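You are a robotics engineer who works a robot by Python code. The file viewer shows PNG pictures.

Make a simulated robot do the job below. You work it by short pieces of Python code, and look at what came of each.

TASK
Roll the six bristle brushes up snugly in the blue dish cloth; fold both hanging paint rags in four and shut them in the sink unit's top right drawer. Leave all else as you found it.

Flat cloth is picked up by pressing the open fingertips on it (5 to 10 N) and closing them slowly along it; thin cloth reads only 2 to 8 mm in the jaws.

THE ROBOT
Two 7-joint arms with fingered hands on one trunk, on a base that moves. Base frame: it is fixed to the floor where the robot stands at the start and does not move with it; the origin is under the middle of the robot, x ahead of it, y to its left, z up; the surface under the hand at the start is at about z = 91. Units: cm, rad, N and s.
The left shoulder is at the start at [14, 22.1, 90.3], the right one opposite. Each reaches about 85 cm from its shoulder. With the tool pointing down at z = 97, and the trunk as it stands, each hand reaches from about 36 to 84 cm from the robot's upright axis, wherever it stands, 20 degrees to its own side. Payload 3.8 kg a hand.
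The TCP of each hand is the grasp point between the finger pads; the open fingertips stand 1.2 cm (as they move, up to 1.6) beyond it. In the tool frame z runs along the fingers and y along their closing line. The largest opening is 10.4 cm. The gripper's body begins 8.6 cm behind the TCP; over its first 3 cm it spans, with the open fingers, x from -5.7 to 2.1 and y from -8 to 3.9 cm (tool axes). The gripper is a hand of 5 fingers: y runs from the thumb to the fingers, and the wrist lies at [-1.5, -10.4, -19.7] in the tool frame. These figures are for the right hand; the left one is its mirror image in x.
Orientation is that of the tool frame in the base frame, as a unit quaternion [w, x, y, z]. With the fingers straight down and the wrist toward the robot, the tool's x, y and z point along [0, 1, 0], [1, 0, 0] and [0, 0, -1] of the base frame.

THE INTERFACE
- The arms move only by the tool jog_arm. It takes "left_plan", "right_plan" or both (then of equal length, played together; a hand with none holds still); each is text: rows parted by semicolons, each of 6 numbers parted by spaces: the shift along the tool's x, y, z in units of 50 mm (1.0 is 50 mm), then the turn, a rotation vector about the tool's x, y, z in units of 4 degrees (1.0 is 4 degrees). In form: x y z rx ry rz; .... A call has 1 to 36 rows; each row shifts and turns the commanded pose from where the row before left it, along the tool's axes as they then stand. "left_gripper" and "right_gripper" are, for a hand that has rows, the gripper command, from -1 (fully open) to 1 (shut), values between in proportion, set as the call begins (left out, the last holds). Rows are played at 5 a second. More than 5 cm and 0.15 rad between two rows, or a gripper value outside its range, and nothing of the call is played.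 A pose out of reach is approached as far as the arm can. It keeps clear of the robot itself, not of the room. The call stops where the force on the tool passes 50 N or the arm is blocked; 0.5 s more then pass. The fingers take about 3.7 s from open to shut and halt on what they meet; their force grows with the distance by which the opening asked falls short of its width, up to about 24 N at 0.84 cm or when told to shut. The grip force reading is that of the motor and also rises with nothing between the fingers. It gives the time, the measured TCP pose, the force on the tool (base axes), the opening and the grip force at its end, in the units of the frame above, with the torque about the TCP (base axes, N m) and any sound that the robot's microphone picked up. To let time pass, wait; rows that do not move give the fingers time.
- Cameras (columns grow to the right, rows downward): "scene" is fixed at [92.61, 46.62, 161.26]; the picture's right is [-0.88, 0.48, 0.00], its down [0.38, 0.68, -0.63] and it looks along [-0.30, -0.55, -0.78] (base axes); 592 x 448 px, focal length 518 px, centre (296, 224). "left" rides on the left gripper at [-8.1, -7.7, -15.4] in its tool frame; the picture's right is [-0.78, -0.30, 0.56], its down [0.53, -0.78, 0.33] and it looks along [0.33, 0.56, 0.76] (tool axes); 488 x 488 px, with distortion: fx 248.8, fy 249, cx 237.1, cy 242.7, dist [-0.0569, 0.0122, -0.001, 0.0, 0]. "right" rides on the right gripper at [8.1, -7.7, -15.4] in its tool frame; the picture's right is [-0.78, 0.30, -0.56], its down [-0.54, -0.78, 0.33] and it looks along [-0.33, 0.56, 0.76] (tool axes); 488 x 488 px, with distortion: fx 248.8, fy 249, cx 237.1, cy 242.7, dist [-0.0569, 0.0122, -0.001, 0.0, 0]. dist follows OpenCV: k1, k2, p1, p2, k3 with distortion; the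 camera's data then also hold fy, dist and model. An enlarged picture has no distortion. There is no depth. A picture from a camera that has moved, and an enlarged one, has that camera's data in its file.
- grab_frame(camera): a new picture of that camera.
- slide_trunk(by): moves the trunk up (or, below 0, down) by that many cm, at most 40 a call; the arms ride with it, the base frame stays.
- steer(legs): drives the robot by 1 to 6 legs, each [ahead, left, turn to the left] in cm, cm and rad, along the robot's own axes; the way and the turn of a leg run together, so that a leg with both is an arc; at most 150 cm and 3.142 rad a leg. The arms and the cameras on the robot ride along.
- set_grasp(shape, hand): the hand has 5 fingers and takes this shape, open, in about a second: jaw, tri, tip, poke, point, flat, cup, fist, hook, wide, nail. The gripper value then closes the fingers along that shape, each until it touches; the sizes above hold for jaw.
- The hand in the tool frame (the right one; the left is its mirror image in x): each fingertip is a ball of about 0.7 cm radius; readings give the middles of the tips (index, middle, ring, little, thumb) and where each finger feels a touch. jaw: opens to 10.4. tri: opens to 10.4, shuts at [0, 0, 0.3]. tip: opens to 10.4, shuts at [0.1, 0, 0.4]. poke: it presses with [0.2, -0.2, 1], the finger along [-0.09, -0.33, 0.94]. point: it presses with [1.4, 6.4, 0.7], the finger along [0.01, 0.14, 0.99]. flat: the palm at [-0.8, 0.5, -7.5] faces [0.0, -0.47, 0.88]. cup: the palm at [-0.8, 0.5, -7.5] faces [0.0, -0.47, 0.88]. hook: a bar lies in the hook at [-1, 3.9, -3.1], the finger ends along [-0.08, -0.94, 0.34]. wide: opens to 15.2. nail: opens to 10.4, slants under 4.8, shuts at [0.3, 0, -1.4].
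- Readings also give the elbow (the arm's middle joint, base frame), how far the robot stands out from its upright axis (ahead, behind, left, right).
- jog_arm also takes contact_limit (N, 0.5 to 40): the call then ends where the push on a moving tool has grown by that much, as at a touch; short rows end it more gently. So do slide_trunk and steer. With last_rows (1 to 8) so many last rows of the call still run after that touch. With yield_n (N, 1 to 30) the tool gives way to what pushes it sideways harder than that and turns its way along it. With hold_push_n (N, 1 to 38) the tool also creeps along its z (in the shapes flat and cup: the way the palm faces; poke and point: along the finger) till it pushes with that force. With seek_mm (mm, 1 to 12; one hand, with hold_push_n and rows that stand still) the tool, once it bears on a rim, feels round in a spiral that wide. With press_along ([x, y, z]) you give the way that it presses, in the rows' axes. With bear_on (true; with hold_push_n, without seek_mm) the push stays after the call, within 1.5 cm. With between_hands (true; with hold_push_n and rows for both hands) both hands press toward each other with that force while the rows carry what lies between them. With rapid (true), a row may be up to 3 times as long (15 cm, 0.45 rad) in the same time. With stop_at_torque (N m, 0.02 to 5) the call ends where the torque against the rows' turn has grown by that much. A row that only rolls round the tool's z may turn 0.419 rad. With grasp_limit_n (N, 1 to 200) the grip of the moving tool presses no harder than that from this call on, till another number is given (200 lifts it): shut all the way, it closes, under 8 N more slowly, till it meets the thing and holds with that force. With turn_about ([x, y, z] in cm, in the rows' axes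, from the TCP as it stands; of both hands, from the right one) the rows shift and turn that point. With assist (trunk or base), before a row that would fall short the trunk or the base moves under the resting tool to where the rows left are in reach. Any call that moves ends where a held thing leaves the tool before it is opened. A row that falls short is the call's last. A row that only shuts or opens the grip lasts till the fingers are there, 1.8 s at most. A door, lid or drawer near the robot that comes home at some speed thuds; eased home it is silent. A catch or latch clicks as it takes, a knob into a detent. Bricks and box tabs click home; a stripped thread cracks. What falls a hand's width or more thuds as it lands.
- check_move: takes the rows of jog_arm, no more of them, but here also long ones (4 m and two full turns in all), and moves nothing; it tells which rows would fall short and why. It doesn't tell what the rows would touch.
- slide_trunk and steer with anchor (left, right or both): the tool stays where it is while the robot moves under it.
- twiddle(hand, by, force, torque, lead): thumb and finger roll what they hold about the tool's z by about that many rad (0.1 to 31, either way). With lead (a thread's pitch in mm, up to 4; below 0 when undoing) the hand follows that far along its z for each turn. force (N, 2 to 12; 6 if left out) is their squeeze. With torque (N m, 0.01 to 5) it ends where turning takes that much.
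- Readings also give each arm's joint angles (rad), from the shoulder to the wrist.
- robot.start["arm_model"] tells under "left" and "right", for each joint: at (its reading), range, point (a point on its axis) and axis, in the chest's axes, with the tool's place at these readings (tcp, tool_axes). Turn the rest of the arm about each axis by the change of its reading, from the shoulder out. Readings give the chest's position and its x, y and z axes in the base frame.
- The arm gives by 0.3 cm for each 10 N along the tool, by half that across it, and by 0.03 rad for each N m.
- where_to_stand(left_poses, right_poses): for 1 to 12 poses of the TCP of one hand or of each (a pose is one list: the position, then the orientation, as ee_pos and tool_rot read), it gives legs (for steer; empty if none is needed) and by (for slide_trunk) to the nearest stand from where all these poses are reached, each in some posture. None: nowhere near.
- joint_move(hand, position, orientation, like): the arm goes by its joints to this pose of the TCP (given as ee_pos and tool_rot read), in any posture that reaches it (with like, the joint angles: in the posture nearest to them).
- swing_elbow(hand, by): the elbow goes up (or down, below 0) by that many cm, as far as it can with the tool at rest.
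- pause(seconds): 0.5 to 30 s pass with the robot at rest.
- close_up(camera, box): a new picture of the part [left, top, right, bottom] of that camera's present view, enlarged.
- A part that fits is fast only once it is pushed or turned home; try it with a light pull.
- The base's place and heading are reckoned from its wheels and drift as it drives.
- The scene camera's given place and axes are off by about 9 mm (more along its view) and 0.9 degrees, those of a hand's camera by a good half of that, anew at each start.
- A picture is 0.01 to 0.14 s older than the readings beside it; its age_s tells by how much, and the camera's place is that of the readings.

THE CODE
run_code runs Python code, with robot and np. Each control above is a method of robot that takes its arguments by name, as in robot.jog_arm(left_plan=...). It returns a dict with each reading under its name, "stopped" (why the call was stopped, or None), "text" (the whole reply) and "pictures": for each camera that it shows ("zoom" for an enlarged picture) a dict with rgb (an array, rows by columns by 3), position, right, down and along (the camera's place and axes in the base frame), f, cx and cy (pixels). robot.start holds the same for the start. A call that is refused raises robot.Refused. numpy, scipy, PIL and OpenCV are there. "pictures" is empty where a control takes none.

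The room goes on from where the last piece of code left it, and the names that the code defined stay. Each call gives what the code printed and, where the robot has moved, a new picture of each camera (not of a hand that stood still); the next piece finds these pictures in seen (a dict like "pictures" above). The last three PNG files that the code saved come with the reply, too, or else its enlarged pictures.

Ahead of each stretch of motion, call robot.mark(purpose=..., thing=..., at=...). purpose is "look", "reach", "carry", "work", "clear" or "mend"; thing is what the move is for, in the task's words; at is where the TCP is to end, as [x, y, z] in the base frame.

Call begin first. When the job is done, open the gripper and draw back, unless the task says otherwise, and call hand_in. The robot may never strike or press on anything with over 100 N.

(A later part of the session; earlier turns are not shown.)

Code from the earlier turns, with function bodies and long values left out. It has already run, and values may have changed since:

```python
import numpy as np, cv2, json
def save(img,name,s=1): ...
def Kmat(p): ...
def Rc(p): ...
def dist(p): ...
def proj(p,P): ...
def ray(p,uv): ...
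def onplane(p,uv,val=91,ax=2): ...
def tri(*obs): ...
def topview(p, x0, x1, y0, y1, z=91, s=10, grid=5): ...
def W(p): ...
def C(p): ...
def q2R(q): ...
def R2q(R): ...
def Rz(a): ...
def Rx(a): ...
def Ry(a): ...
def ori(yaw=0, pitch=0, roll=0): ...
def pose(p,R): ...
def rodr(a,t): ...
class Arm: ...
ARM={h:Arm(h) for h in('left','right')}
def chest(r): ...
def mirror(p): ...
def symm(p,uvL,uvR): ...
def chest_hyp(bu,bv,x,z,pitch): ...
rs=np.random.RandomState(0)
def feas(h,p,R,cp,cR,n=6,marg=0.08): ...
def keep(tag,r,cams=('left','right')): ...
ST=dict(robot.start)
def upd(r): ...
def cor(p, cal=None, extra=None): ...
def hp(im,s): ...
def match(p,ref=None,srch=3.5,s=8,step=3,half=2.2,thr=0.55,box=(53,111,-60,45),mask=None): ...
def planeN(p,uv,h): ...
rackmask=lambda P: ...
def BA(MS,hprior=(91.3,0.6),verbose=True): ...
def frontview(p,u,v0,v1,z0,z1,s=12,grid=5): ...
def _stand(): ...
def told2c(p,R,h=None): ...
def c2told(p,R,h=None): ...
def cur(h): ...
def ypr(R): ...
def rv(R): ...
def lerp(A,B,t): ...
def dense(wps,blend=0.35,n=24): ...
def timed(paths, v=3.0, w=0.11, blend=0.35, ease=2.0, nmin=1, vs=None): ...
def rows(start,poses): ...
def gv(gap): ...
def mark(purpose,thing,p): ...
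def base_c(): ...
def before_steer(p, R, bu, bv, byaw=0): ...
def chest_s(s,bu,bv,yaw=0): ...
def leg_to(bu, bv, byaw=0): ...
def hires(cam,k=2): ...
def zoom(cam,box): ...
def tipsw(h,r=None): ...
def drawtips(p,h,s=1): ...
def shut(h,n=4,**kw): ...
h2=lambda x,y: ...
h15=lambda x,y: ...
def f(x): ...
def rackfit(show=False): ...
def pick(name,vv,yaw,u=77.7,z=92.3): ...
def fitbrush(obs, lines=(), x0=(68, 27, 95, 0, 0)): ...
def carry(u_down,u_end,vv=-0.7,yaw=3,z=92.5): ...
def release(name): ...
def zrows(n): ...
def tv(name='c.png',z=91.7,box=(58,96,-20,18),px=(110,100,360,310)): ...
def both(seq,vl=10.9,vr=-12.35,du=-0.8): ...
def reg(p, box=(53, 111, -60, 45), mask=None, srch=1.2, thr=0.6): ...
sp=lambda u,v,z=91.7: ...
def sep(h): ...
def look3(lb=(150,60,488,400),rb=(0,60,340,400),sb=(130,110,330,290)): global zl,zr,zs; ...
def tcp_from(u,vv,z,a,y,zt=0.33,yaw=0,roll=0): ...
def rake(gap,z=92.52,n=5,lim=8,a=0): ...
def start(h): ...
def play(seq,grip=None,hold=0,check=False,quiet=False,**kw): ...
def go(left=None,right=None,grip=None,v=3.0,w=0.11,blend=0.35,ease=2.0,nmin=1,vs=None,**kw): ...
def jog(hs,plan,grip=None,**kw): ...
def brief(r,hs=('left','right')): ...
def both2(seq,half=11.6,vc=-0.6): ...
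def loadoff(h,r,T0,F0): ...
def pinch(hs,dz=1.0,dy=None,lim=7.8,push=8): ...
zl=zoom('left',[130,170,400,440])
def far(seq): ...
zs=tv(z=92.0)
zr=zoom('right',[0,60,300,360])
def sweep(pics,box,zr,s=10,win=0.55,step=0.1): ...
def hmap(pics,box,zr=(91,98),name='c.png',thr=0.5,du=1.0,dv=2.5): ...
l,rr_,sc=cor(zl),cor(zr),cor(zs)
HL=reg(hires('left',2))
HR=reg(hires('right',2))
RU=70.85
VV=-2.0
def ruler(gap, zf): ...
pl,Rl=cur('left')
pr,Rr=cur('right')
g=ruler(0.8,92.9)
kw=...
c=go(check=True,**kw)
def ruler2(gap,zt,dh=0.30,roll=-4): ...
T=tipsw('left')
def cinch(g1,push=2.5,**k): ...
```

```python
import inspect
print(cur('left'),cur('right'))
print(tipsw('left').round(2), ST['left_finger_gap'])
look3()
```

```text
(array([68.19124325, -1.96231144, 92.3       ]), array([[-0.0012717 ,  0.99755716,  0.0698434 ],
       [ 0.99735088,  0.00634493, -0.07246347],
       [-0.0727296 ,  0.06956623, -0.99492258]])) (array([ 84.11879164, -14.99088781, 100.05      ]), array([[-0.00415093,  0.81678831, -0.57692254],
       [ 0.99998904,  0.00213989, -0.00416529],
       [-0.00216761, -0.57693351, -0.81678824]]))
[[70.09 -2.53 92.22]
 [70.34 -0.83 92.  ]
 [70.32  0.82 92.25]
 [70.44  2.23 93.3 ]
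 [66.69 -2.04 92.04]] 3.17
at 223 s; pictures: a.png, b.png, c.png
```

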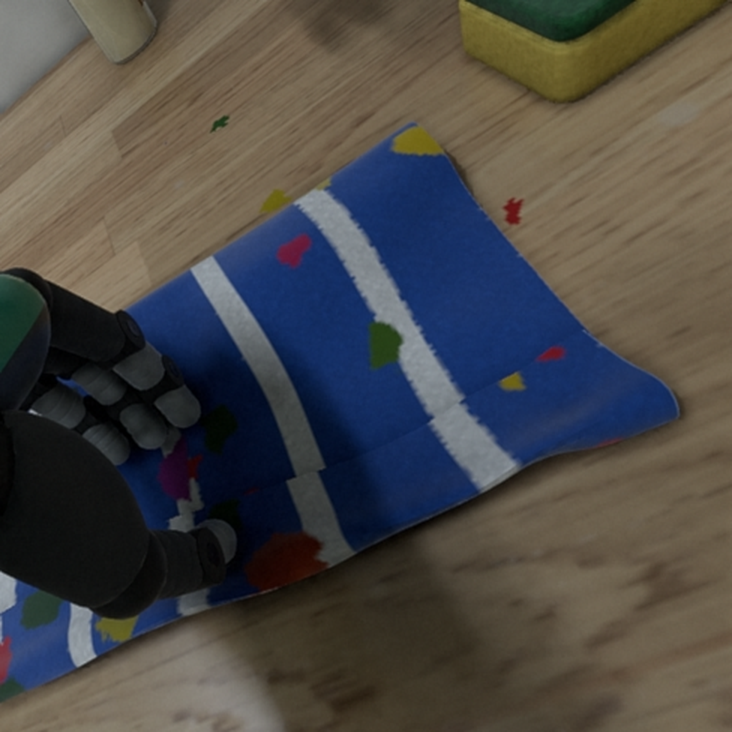

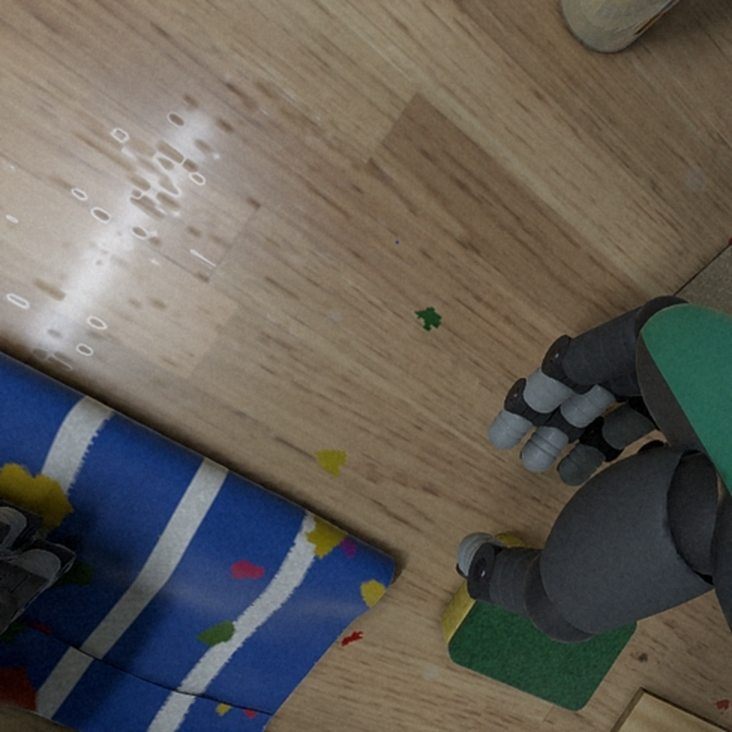

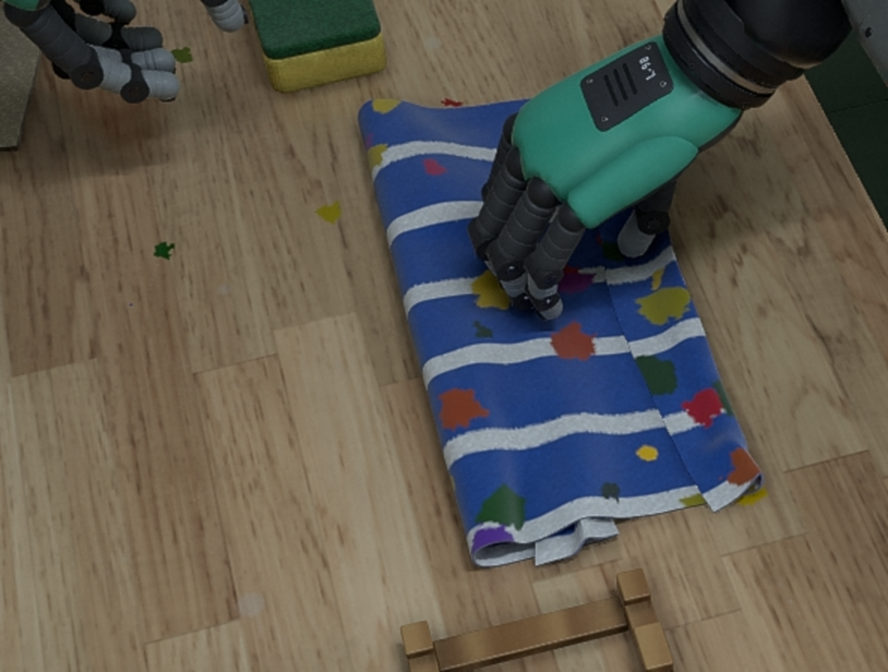

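```python
z=zoom('scene',(215,200,315,275)); save(z['rgb'],'a.png',1.5)
zs=tv('c.png',z=92,box=(58,90,-20,18))
```

```text
at 223 s; pictures: a.png, c.png
```

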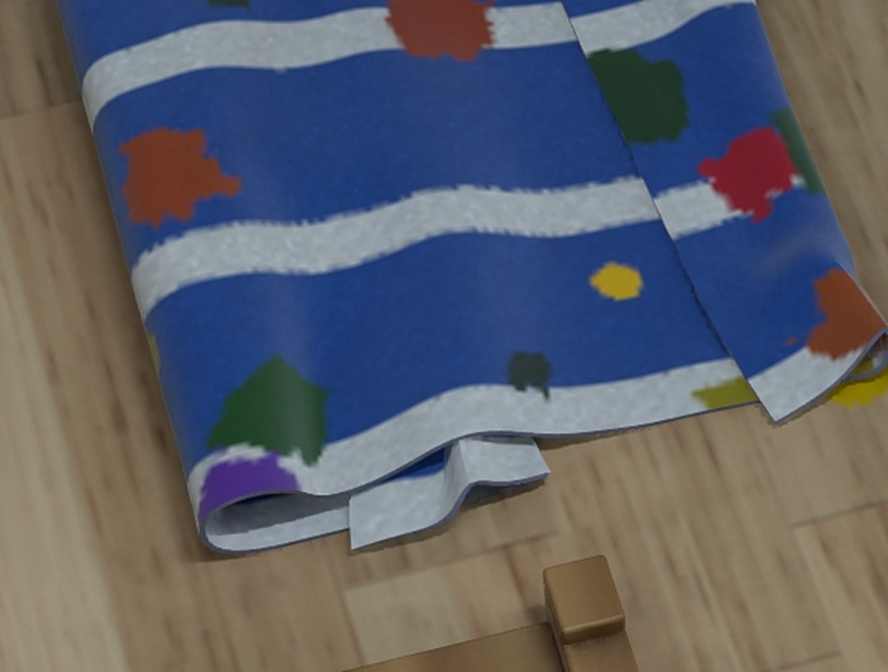

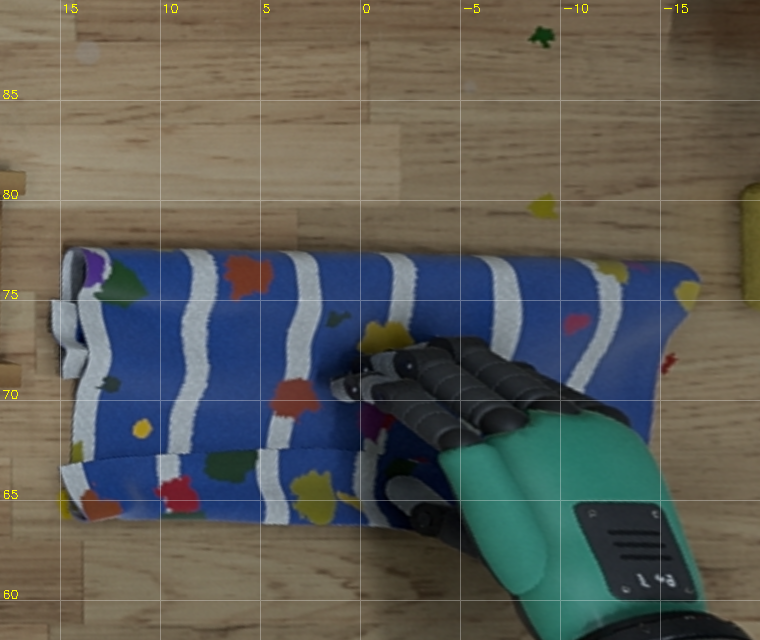

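```python
r=robot.grab_frame(camera='left'); print(r['text'][:2500]); upd(r)
print(tipsw('left').round(2), ST['left_finger_gap'], RU, VV)
```

```text
taken
[[70.09 -2.53 92.22]
 [70.34 -0.83 92.  ]
 [70.32  0.82 92.25]
 [70.44  2.23 93.3 ]
 [66.69 -2.04 92.04]] 3.17 70.85 -2.0
at 223 s; pictures: none, as the robot has not moved
```

```python
mark('work','blue dish cloth',(68,-2,92.3))
r=upd(robot.pause(seconds=0.5)); print(r['text'][:2500])
print(tipsw('left').round(2), ST['left_finger_gap'], cur('left')[0], ypr(cur('left')[1]))
```

```text
time_s: 223.4
left_ee_pos: [66.53, -15.56, 92.48]
left_tool_rot: [0.051, 0.772, 0.634, -0.007]
left_contact_force: [1.0, -0.1, 2.8]
left_mean force: [0.79, -0.12, 2.86]
left_torque: [0.0, 0.08, -0.01]
left_finger_gap: 3.82
left_grip_force: 0.1
left_shape: jaw
left_fingertips: [[-0.67, 2.57, 0.39], [1.1, 2.64, 0.32], [2.81, 2.67, -0.06], [4.2, 2.79, -1.26], [0.03, -2.72, 0.3]]
left_joint angles: [1.229, 0.497, -1.443, 2.049, 0.489, -1.546, 1.51]
left_elbow: [57.2, 22.4, 109.19]
right_ee_pos: [79.54, -31.43, 100.06]
right_tool_rot: [-0.233, 0.736, 0.605, -0.193]
right_contact_force: [0.5, -0.1, 0.8]
right_mean force: [0.38, -0.16, 0.92]
right_torque: [0.01, 0.06, 0.0]
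right_finger_gap: 3.17
right_grip_force: 0.2
right_shape: jaw
right_fingertips: [[0.62, 2.46, 0.4], [-1.15, 2.27, 0.37], [-2.7, 2.31, -0.01], [-4.25, 2.56, -1.19], [0.01, -2.45, 0.33]]
right_joint angles: [1.655, 0.269, -1.463, 0.689, -1.669, 1.607, -2.728]
right_elbow: [49.41, -37.62, 120.3]
trunk travel left (down, up): [-27.6, 18.1]
robot x, y, heading: [23.03, -4.66, -0.194]
stands out: [69.0, 38.0, 39.0, 34.0]
chest position: [22.48, -4.68, 120.44]
chest axes: [[0.9766, -0.1965, -0.087], [0.1973, 0.9804, 0.0], [0.0853, -0.0172, 0.9962]]
[[70.81 -2.68 92.32]
 [70.87 -0.91 92.26]
 [70.88  0.82 92.51]
 [70.91  2.3  93.61]
 [65.53 -2.   91.99]] 3.82 [68.21872865 -1.99758966 92.48      ] [-0.   4.  -4.3]
at 223 s; pictures: scene
```

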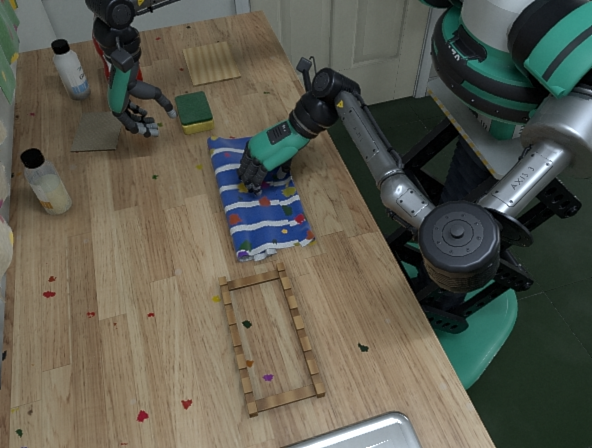

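```python
mark('work','blue dish cloth',(67,-2,92.5))
r=cinch(6.3)
r=upd(robot.pause(seconds=0.5)); print(tipsw('left')[[0,1,2,4]].round(2), ST['left_finger_gap'], C(ST['left_contact_force']).round(1))
look3()
```

```text
stopped: None t 224.8
  left uvz [66.9  -1.97 92.35] ypr [-0.   2.7 -3.7] F [ 0.3 -0.5  2.2] gap 4.68 grip 0.2 q [ 1.22  0.49 -1.44  2.07  0.5  -1.58  1.52]
[[69.85 -2.59 92.08]
 [70.14 -0.88 92.  ]
 [70.    0.81 92.31]
 [64.07 -2.13 92.04]]
[[70.7  -2.55 92.25]
 [70.77 -0.87 92.09]
 [70.8   0.88 92.44]
 [62.54 -2.01 91.89]] 6.7 [0.6 0.  3.1]
at 226 s; pictures: scene, left, a.png, b.png, c.png
```

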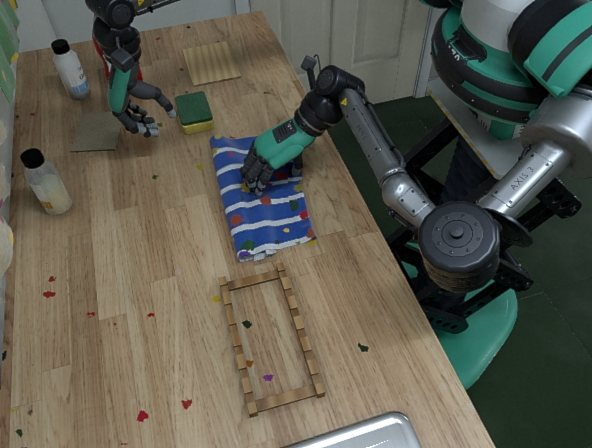

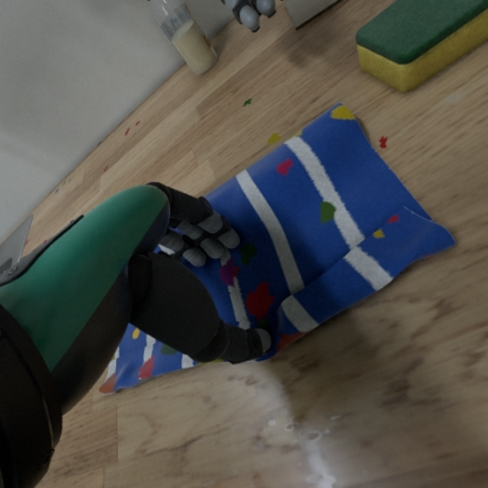

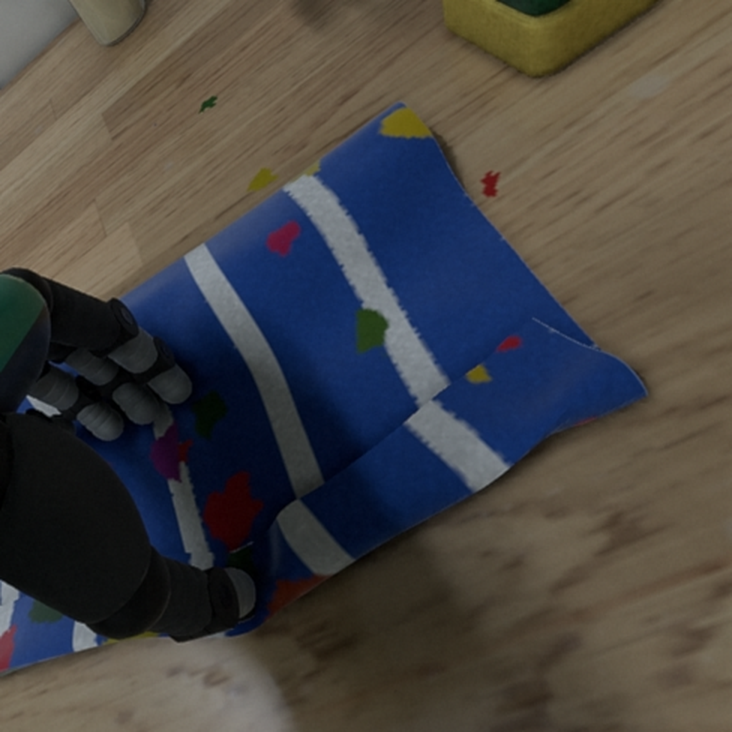

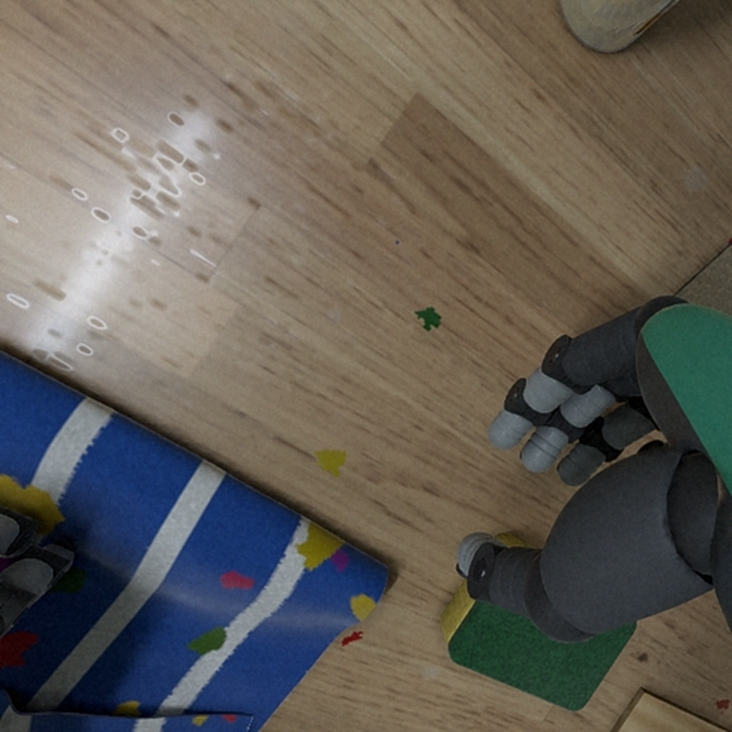

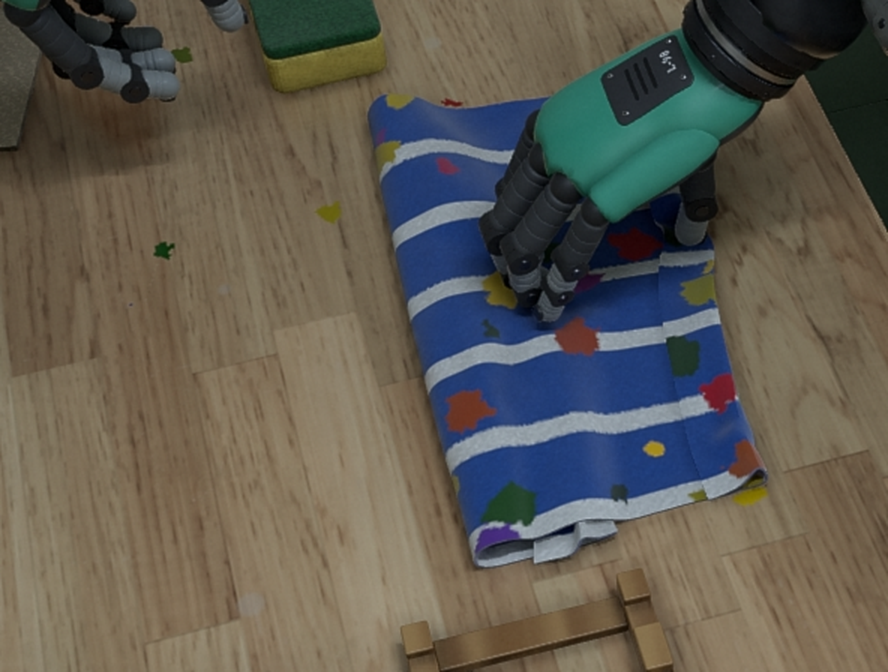

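```python
pl=reg(hires('left'),mask=lambda P:rackmask(P) or (58<P[0]<80 and -18.5<P[1]<17)); pr=reg(hires('right'),mask=lambda P:rackmask(P) or (58<P[0]<80 and -18.5<P[1]<17))
ps=zoom('scene',(170,110,350,290))
Zm,Q=hmap([ps,pl,pr],(60,80,-17,15),zr=(91,95),name='a.png',du=0.7)
zs=tv('c.png',z=92,box=(58,90,-20,18))
```

```text
left 113 med 0.024 shift [0.13 0.15 0.04] [-0.16  0.23  0.02]
right 102 med 0.04 shift [0.16 0.26 0.23] [-0.12  0.38  0.03]
at 226 s; pictures: a.png, c.png
```

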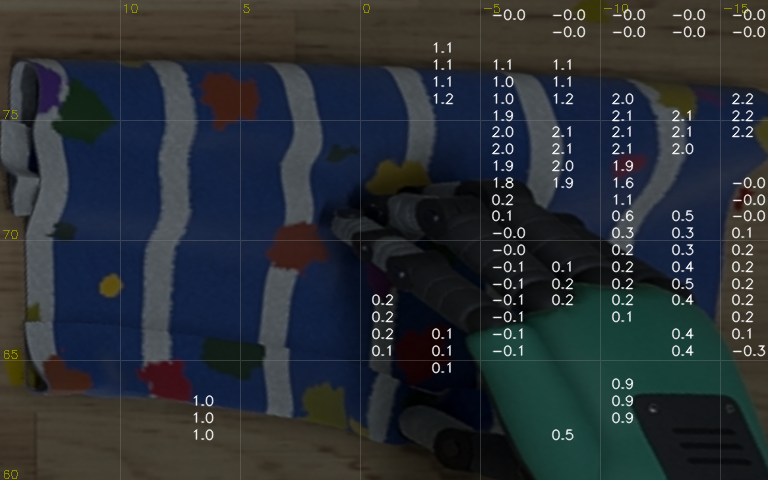

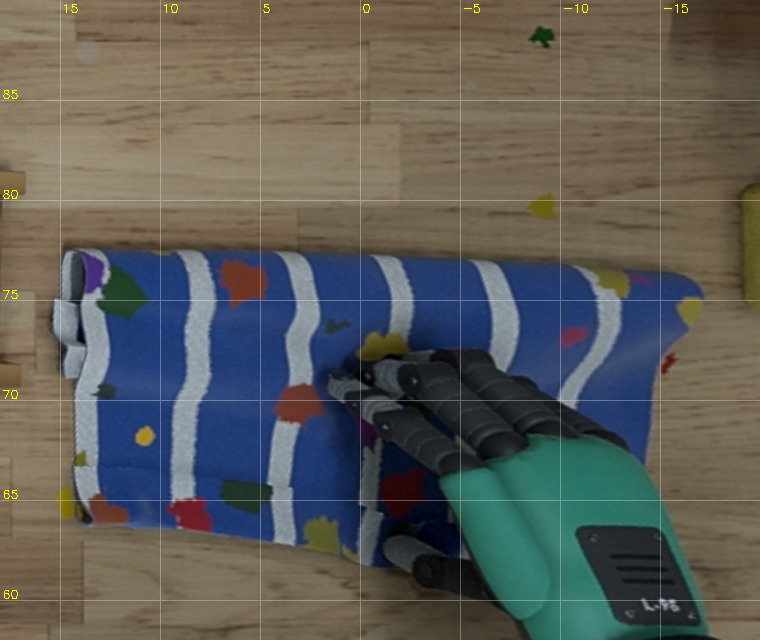

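```python
mark('work','blue dish cloth',(65,-2,92.5))
g0=ST['left_finger_gap']; g1=10.2
zt=tipsw('left')[4][2]; print(zt, ruler2(g0,0)[0][2], cur('left')[0][2])
zt=cur('left')[0][2]-ruler2(g0,0)[0][2]
n=7
seq=[ruler2(g0,zt,dh=0.45)]+[ruler2(g0+(g1-g0)*(i+1)/n,zt,dh=0.5) for i in range(n)]
r=play({'left':seq},grip={'left':g1},hold=2,hold_push_n=3,grasp_limit_n=12)
print(tipsw('left')[[0,1,2,4]].round(2), ST['left_finger_gap'])
look3(lb=(150,60,488,420))
```

```text
91.89491094350932 0.5192949432456098 92.4
stopped: None t 228.0
  left uvz [65.04 -2.   92.07] ypr [-0.1  2.9 -3.9] F [1.3 0.7 3. ] gap 9.89 grip 0.0 q [ 1.2   0.5  -1.46  2.13  0.48 -1.62  1.55]
   > left_mean force: [1.17, 0.33, 2.77]
   > left_touch: [-, -, -, -, [0.15, -5.83, 0.76]]
[[70.67 -2.59 92.01]
 [70.92 -0.96 91.87]
 [70.83  0.77 92.19]
 [59.31 -1.96 91.6 ]] 9.89
at 228 s; pictures: scene, left, a.png, b.png, c.png
```

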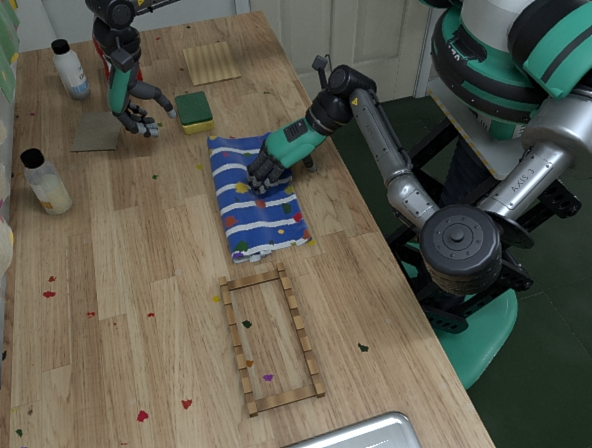

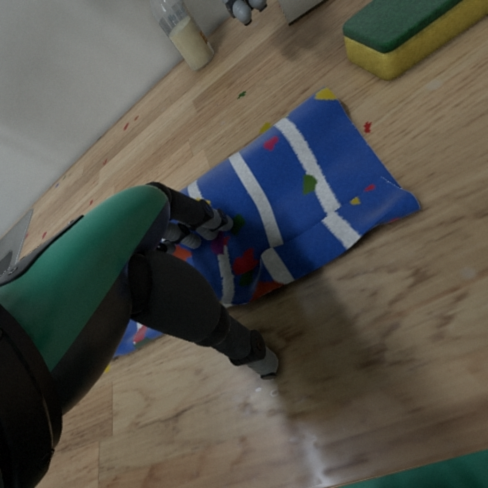

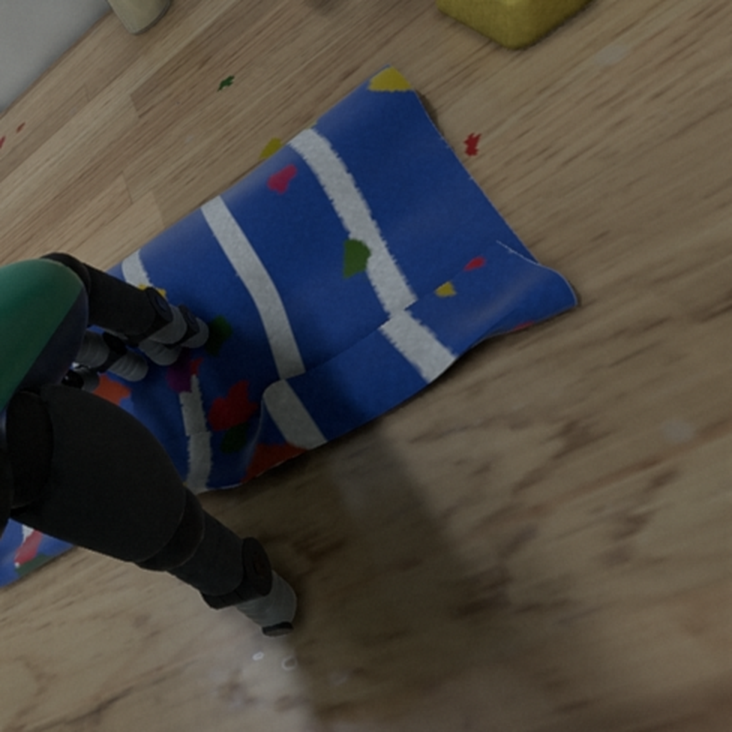

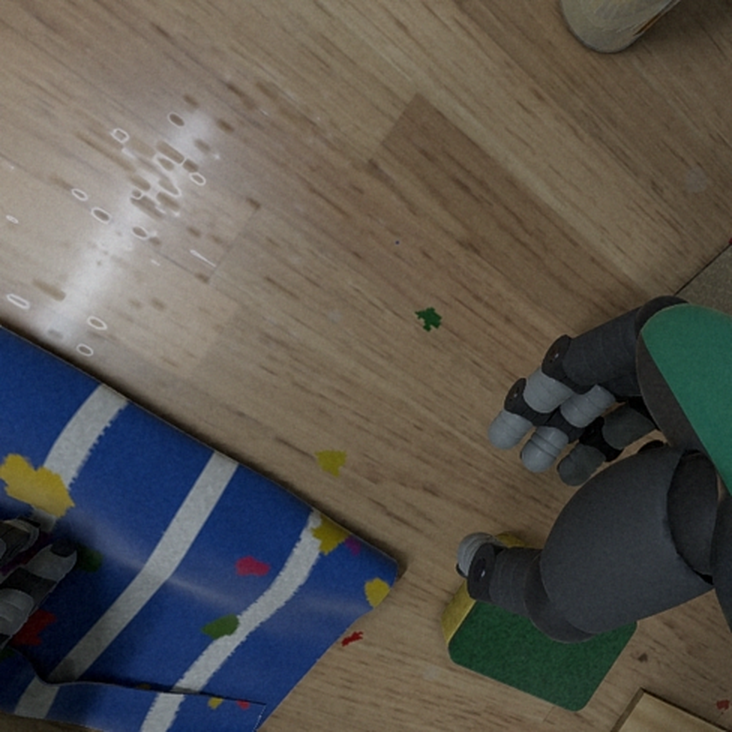

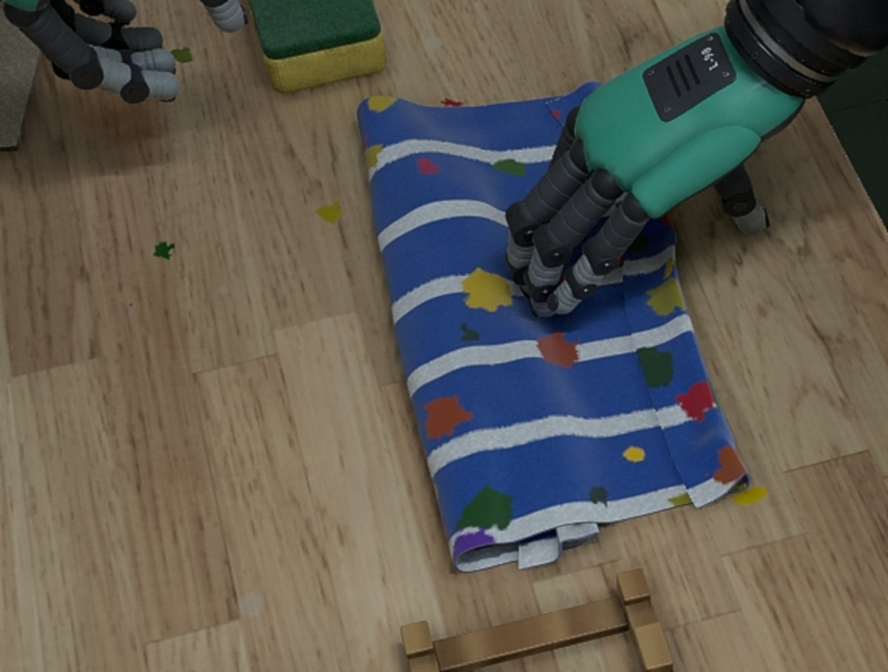

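```python
mk=lambda P:rackmask(P) or (58<P[0]<81 and -18.5<P[1]<17)
pl=reg(hires('left'),mask=mk); pr=reg(hires('right'),mask=mk)
ps=zoom('scene',(170,110,350,290))
Zm,Q=hmap([ps,pl,pr],(61,81,-17,15),zr=(91,95),name='a.png',du=0.6)
zs=tv('c.png',z=92,box=(58,90,-20,18))
save(topview(cor(pr),62,84,-19,5,92.3,30,2),'b.png')
```

```text
left 130 med 0.024 shift [0.13 0.18 0.06] [-0.17  0.22 -0.03]
right 102 med 0.043 shift [0.14 0.26 0.25] [-0.11  0.36  0.05]
at 228 s; pictures: a.png, c.png, b.png
```

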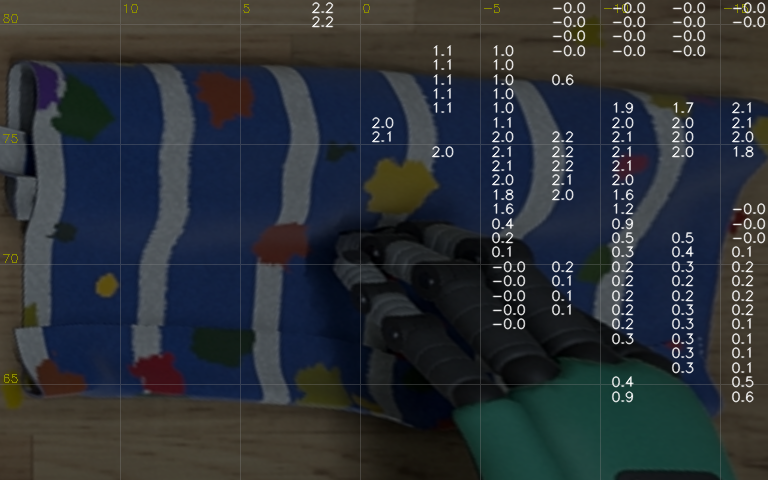

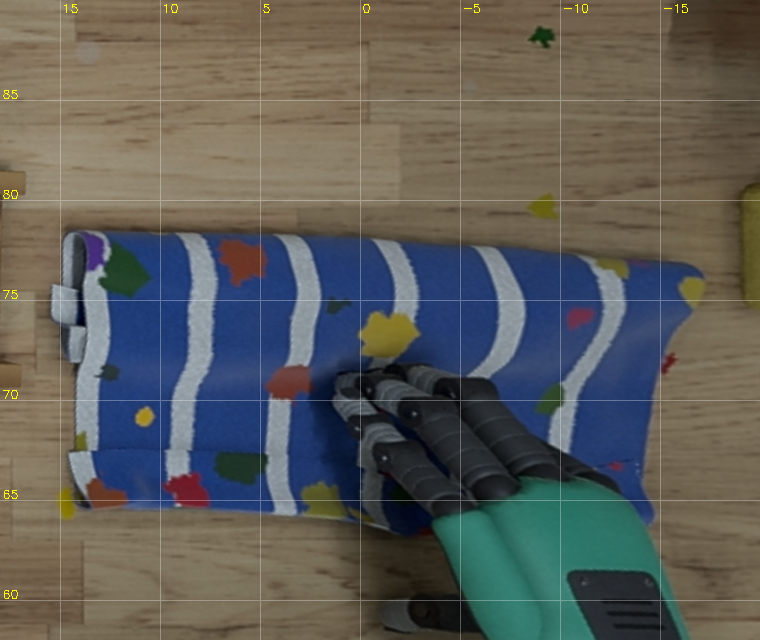

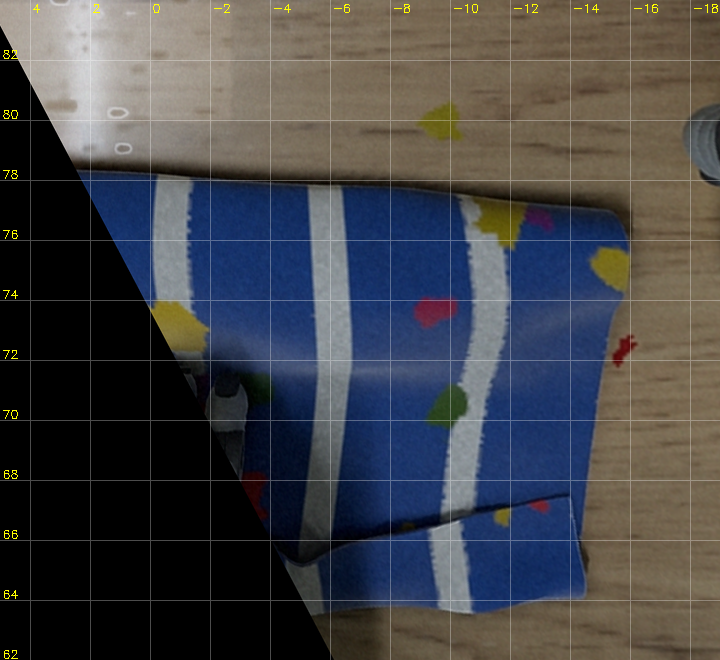

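```python
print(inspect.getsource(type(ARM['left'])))
for h in ARM: print(h, ARM[h].rng.round(2).tolist(), ARM[h].at)
def chest_now():
    p=np.array(ST['chest position'],float); A=np.array(ST['chest axes'],float).T
    return told2c(p,A)
print(chest_now(), chest_s(25,23.5,0))
```

```text
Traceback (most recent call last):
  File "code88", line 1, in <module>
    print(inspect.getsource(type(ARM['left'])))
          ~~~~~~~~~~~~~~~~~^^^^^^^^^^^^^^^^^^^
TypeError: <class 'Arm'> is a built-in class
at 228 s; pictures: none, as the robot has not moved
```

```python
for h in ARM: print(h, ARM[h].rng.round(2).tolist(), ARM[h].at)
def chest_now():
    p=np.array(ST['chest position'],float); A=np.array(ST['chest axes'],float).T
    return told2c(p,A)
print(chest_now(), chest_s(25,23.5,0))
```

```text
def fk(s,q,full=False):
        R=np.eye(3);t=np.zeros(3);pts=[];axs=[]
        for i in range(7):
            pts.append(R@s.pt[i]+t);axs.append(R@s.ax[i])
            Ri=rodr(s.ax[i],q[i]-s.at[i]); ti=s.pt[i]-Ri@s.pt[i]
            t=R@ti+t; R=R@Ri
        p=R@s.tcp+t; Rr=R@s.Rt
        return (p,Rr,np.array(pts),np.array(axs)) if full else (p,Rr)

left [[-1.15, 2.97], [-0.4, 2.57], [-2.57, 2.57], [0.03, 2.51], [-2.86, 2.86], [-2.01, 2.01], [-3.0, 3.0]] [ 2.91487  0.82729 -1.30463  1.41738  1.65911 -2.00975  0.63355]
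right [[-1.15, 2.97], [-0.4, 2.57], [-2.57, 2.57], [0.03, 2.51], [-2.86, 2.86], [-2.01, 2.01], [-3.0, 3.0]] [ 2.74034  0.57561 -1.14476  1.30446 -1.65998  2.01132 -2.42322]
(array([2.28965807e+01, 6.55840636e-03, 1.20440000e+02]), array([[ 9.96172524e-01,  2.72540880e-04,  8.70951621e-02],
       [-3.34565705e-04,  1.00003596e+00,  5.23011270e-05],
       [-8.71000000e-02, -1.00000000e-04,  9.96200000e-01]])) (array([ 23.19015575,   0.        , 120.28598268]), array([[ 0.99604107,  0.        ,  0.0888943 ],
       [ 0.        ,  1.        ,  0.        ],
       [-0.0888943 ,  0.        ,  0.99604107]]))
at 228 s; pictures: none, as the robot has not moved
```

```python
def sols(h,p,R,cp,cR,n=30,marg=0.1):
    a=ARM[h]; out=[]
    for i in range(n):
        q0=a.rng[:,0]+rs.rand(7)*(a.rng[:,1]-a.rng[:,0])
        q,e=a.ik(cR.T@(np.array(p,float)-cp),cR.T@R,q0,it=60,marg=marg)
        if e<0.1:
            pts=a.fk(q,True)[2]; out.append((q,cp+cR@pts[3],cp+cR@pts[5]))
    return out
def near(h,p,R,cp,cR,q0,marg=0.05):
    a=ARM[h]; q,e=a.ik(cR.T@(np.array(p,float)-cp),cR.T@R,q0,it=100,marg=marg); pts=a.fk(q,True)[2]
    return q,e,cp+cR@pts[3],cp+cR@pts[5]
for s,bu in((25,23.5),(38,23.5),(25,28),(38,28)):
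    cp,cR=chest_s(s,bu,-6.7)
    print('trunk',s,'bu',bu,cp.round(1))
    for h,vv,yw in(('left',1.5,-15),('right',-15,15)):
        S=sols(h,(100.5,vv,137),ori(yw,52,0),cp,cR,n=25)
        S.sort(key=lambda x:x[1][2])
        print(' ',h,len(S))
        for q,e,w in S[::max(1,len(S)//4)]: print('     ',q.round(2),'elbow',e.round(0),'wrist',w.round(0))
```

```text
trunk 25 bu 23.5 [ 23.2  -6.7 120.3]
  left 5
      [ 1.49 -0.16  0.03  1.02  0.14 -0.89 -0.15] elbow [ 56.  11. 118.] wrist [ 80.   9. 141.]
      [ 1.51 -0.29  0.26  1.02  0.01 -0.9  -0.3 ] elbow [ 55.   8. 119.] wrist [ 80.   9. 141.]
      [ 1.51 -0.29  0.26  1.02  0.01 -0.9  -0.3 ] elbow [ 55.   8. 119.] wrist [ 80.   9. 141.]
      [ 1.58  0.18 -0.56  1.02  0.48 -0.79  0.25] elbow [ 56.  19. 120.] wrist [ 80.   9. 141.]
      [ 1.63  0.25 -0.71  1.02 -2.58  0.75 -2.8 ] elbow [ 56.  21. 121.] wrist [ 80.   9. 141.]
  right 9
      [ 1.5  -0.21  0.13  1.03  0.09 -0.89 -0.22] elbow [ 56. -23. 118.] wrist [ 80. -22. 141.]
      [ 1.64  0.26 -0.73  1.03 -2.57  0.75 -2.79] elbow [ 56. -34. 122.] wrist [ 80. -22. 141.]
      [ 1.66  0.28 -0.78  1.02  0.6  -0.73  0.39] elbow [ 56. -35. 122.] wrist [ 80. -22. 141.]
      [ 2.32  0.35 -2.13  1.03  1.05 -0.29  1.17] elbow [ 50. -37. 136.] wrist [ 80. -22. 141.]
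      [ 2.41  0.28 -2.35  1.02 -2.09  0.2  -1.76] elbow [ 49. -35. 138.] wrist [ 80. -22. 141.]
trunk 38 bu 23.5 [ 20.6  -6.7 133.4]
  left 11
      [ 1.12 -0.11 -0.05  1.1   0.22 -0.68 -0.18] elbow [ 52.  12. 123.] wrist [ 80.   9. 141.]
      [ 1.14 -0.29  0.23  1.1   0.13 -0.71 -0.43] elbow [ 51.   8. 124.] wrist [ 80.   9. 141.]
      [ 1.25  0.24 -0.65  1.1   0.38 -0.58  0.37] elbow [ 53.  21. 127.] wrist [ 80.   9. 141.]
      [ 1.43  0.39 -1.06  1.1   0.43 -0.49  0.75] elbow [ 52.  24. 131.] wrist [ 80.   9. 141.]
      [ 1.8   0.45 -1.75  1.1   0.35 -0.37  1.44] elbow [ 51.  26. 139.] wrist [ 80.   9. 141.]
      [ 2.06  0.34 -2.25  1.1   0.11 -0.31  2.13] elbow [ 50.  23. 145.] wrist [ 80.   9. 141.]
  right 12
      [ 1.13 -0.24  0.15  1.1   0.16 -0.7  -0.36] elbow [ 52. -22. 124.] wrist [ 80. -22. 141.]
      [ 1.24  0.24 -0.63  1.1   0.38 -0.58  0.36] elbow [ 53. -34. 126.] wrist [ 80. -22. 141.]
      [ 1.57  0.45 -1.33  1.1   0.42 -0.44  1.  ] elbow [ 52. -39. 134.] wrist [ 80. -22. 141.]
      [ 1.73  0.46 -1.62  1.1  -2.76  0.39 -1.85] elbow [ 52. -39. 138.] wrist [ 80. -22. 141.]
trunk 25 bu 28 [ 27.7  -6.7 120.3]
  left 5
      [ 1.5   0.28 -0.58  1.31 -2.68  0.93 -2.77] elbow [ 60.  22. 118.] wrist [ 80.   9. 141.]
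      [ 1.88  0.54 -1.28  1.31  0.72 -0.7   0.82] elbow [ 57.  28. 127.] wrist [ 80.   9. 141.]
      [ 2.04  0.57 -1.52  1.31  0.78 -0.62  0.96] elbow [ 56.  29. 130.] wrist [ 80.   9. 141.]
      [ 2.41  0.48 -2.12  1.31  0.83 -0.4   1.39] elbow [ 52.  27. 137.] wrist [ 80.   9. 141.]
      [ 2.6   0.33 -2.47  1.31  0.69 -0.26  1.85] elbow [ 50.  23. 141.] wrist [ 80.   9. 141.]
  right 14
      [ 1.38 -0.06 -0.12  1.31  0.2  -1.03 -0.  ] elbow [ 60. -27. 115.] wrist [ 80. -22. 141.]
      [ 1.39  0.03 -0.23  1.31  0.27 -1.01  0.09] elbow [ 61. -29. 115.] wrist [ 80. -22. 141.]
      [ 1.43  0.15 -0.38  1.31  0.35 -0.98  0.22] elbow [ 61. -32. 116.] wrist [ 80. -22. 141.]
      [ 1.59  0.39 -0.78  1.31 -2.59  0.87 -2.63] elbow [ 60. -38. 120.] wrist [ 80. -22. 141.]
      [ 1.88  0.54 -1.27  1.31  0.71 -0.71  0.82] elbow [ 57. -42. 126.] wrist [ 80. -22. 141.]
trunk 38 bu 28 [ 25.1  -6.7 133.4]
  left 6
      [ 0.97 -0.22  0.04  1.38  0.14 -0.83 -0.25] elbow [ 54.   9. 120.] wrist [ 80.   9. 141.]
      [ 1.    0.05 -0.25  1.38  0.23 -0.79  0.07] elbow [ 55.  16. 120.] wrist [ 80.   9. 141.]
      [ 1.01  0.07 -0.28  1.38  0.24 -0.78  0.11] elbow [ 55.  17. 120.] wrist [ 80.   9. 141.]
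      [ 1.93  0.58 -1.89  1.38  0.25 -0.49  1.65] elbow [ 54.  29. 142.] wrist [ 80.   9. 141.]
      [ 2.13  0.49 -2.2   1.38  0.15 -0.45  2.02] elbow [ 53.  27. 146.] wrist [ 80.   9. 141.]
      [ 2.27  0.36 -2.47  1.38  0.02 -0.44  2.4 ] elbow [ 52.  24. 150.] wrist [ 80.   9. 141.]
  right 5
      [ 1.    0.04 -0.24  1.38  0.23 -0.79  0.06] elbow [ 55. -29. 120.] wrist [ 80. -22. 141.]
      [ 0.98 -0.3   0.14  1.38  0.11 -0.84 -0.36] elbow [ 54. -21. 120.] wrist [ 80. -22. 141.]
      [ 1.14  0.34 -0.63  1.38  0.32 -0.71  0.47] elbow [ 56. -37. 124.] wrist [ 80. -22. 141.]
      [ 2.13  0.49 -2.2   1.38  0.15 -0.45  2.02] elbow [ 53. -40. 146.] wrist [ 80. -22. 141.]
      [ 2.24  0.4  -2.4   1.38  0.06 -0.44  2.3 ] elbow [ 52. -38. 149.] wrist [ 80. -22. 141.]
at 228 s; pictures: none, as the robot has not moved
```

```python
cp,cR=chest_now()
qR=np.array(ST['right_joint angles'])
HANDPTS=np.array([[0,0,1.2],[0,3,0],[0,-3,0],[-5.8,4,-6],[2.4,4,-8],[0,-8,-8.6],[8.1,-7.7,-15.4],[11,-10,-18],[-1.5,-10.4,-19.7]])
def simjoint(h,q0,q1,cp,cR,n=9):
    a=ARM[h]; P=HANDPTS*([-1,1,1] if h=='left' else 1)
    for t in np.linspace(0,1,n):
        p,R,pts,_=a.fk(q0+(q1-q0)*t,True); p=cp+cR@p; R=cR@R; Wp=p+P@R.T
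        print(round(t,2),'tcp',p.round(0),'z',R[:,2].round(2),'box',Wp.min(0).round(0),Wp.max(0).round(0),'elbow',(cp+cR@pts[3]).round(0))
for tgt,yw,pt in(((80,-24,126),12,45),((84,-22,130),15,52)):
    q,e,el,w=near('right',tgt,ori(yw,pt,0),cp,cR,[1.2,0.3,-0.7,1.6,0.5,-1.0,0.3]); print(q.round(2),e,el.round(0),w.round(0))
    simjoint('right',qR,q,cp,cR)
```

```text
[ 0.86  0.88 -0.18  2.11  0.75 -1.11  0.45] 0.0042792639851015985 [ 42. -44. 109.] [ 59. -30. 133.]
0.0 tcp [ 84. -15. 100.] z [-0.58 -0.   -0.82] box [ 82. -21.  98.] [ 92.  -4. 122.] elbow [ 56. -27. 120.]
0.12 tcp [ 86.  -2. 104.] z [-0.44  0.63 -0.64] box [ 83. -16. 102.] [ 94.  -1. 127.] elbow [ 55. -29. 118.]
0.25 tcp [ 88.   4. 115.] z [-0.22  0.98 -0.03] box [ 83. -17. 108.] [ 94.   5. 131.] elbow [ 54. -32. 116.]
0.38 tcp [ 90.   1. 128.] z [0.1  0.79 0.61] box [ 81. -23. 119.] [ 94.   2. 130.] elbow [ 53. -34. 114.]
0.5 tcp [ 92.  -8. 136.] z [0.47 0.26 0.84] box [ 78. -27. 122.] [ 93.  -4. 137.] elbow [ 51. -36. 112.]
0.62 tcp [ 93. -18. 137.] z [ 0.78 -0.2   0.59] box [ 74. -25. 117.] [ 94. -12. 138.] elbow [ 49. -38. 111.]
0.75 tcp [ 91. -24. 134.] z [ 0.94 -0.33  0.08] box [ 70. -28. 118.] [ 93. -17. 141.] elbow [ 47. -41. 109.]
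0.88 tcp [ 87. -26. 130.] z [ 0.9  -0.15 -0.4 ] box [ 65. -29. 124.] [ 88. -18. 139.] elbow [ 45. -43. 109.]
1.0 tcp [ 80. -24. 126.] z [ 0.69  0.15 -0.71] box [ 58. -30. 124.] [ 82. -17. 134.] elbow [ 42. -44. 109.]
[ 1.    0.77 -0.27  1.96  0.71 -0.99  0.37] 0.0011244604121840851 [ 46. -42. 109.] [ 63. -29. 134.]
0.0 tcp [ 84. -15. 100.] z [-0.58 -0.   -0.82] box [ 82. -21.  98.] [ 92.  -4. 122.] elbow [ 56. -27. 120.]
0.12 tcp [ 86.  -2. 104.] z [-0.44  0.61 -0.65] box [ 83. -16. 103.] [ 94.  -1. 127.] elbow [ 55. -29. 118.]
0.25 tcp [ 88.   5. 115.] z [-0.24  0.97 -0.07] box [ 84. -16. 109.] [ 94.   6. 131.] elbow [ 55. -31. 117.]
0.38 tcp [ 90.   3. 128.] z [0.05 0.83 0.56] box [ 82. -20. 119.] [ 94.   4. 130.] elbow [ 54. -33. 115.]
0.5 tcp [ 92.  -5. 137.] z [0.41 0.34 0.85] box [ 79. -25. 124.] [ 93.  -1. 138.] elbow [ 52. -35. 113.]
0.62 tcp [ 94. -14. 139.] z [ 0.74 -0.13  0.66] box [ 76. -24. 119.] [ 94.  -9. 140.] elbow [ 51. -37. 112.]
0.75 tcp [ 93. -21. 137.] z [ 0.94 -0.29  0.18] box [ 72. -25. 120.] [ 94. -14. 143.] elbow [ 49. -38. 111.]
0.88 tcp [ 90. -23. 134.] z [ 0.95 -0.12 -0.3 ] box [ 68. -27. 125.] [ 91. -16. 142.] elbow [ 48. -40. 110.]
1.0 tcp [ 84. -22. 130.] z [ 0.76  0.2  -0.62] box [ 62. -29. 128.] [ 86. -17. 138.] elbow [ 46. -42. 109.]
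at 228 s; pictures: none, as the robot has not moved
```

```python
for tgt,yw,pt in(((80,-27,118),20,20),((80,-27,120),22,25)):
    q,e,el,w=near('right',tgt,ori(yw,pt,0),cp,cR,[1.3,0.45,-1.0,1.7,0.7,-1.2,0.7]); print(q.round(2),e,el.round(0),w.round(0))
    simjoint('right',qR,q,cp,cR)
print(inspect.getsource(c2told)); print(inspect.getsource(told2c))
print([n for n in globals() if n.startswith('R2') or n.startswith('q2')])
```

```text
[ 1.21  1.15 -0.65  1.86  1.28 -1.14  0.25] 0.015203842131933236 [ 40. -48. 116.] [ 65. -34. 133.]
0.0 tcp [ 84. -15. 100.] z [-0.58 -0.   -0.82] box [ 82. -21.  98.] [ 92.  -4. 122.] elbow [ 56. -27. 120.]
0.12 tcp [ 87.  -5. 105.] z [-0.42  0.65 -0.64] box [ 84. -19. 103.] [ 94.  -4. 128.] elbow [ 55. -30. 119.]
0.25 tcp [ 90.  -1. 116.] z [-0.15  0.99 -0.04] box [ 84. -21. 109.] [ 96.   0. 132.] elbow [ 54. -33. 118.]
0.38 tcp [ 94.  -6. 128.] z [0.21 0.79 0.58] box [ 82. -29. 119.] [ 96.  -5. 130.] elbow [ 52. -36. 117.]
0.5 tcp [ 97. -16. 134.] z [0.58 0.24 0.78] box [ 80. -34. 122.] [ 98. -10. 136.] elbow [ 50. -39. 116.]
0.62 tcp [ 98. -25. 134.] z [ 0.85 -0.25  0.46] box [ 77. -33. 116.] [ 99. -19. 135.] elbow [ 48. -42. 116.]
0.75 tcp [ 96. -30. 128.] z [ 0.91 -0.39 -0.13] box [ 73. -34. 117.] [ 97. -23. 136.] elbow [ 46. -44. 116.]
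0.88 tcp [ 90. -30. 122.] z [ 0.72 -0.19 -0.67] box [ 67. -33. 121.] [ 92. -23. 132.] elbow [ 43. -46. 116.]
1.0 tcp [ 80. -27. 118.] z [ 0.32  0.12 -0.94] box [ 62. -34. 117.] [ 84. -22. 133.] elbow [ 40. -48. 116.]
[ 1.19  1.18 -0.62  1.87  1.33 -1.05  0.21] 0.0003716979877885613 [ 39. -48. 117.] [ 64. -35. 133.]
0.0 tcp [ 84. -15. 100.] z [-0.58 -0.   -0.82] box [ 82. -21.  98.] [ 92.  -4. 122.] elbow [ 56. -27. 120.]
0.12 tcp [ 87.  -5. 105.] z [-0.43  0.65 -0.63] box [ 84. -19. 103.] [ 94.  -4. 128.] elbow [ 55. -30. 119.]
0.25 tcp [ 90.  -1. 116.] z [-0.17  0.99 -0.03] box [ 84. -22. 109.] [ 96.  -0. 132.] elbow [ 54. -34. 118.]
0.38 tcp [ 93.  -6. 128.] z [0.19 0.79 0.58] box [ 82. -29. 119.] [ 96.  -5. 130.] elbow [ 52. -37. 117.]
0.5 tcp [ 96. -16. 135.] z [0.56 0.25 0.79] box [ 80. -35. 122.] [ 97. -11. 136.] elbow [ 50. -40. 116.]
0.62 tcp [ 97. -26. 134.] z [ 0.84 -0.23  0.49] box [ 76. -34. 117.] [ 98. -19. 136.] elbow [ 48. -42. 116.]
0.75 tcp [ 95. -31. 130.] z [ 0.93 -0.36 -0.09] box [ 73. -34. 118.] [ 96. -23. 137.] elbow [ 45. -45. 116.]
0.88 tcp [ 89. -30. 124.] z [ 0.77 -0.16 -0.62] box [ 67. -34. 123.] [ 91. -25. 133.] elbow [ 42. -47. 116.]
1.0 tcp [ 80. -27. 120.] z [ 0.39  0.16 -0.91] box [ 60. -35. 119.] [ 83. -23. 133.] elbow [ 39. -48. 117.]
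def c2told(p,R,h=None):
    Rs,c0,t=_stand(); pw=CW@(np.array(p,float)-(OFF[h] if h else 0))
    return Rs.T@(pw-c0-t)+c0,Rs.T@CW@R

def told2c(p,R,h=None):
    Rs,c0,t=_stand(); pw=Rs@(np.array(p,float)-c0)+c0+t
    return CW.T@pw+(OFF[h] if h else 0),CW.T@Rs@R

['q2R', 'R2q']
at 228 s; pictures: none, as the robot has not moved
```

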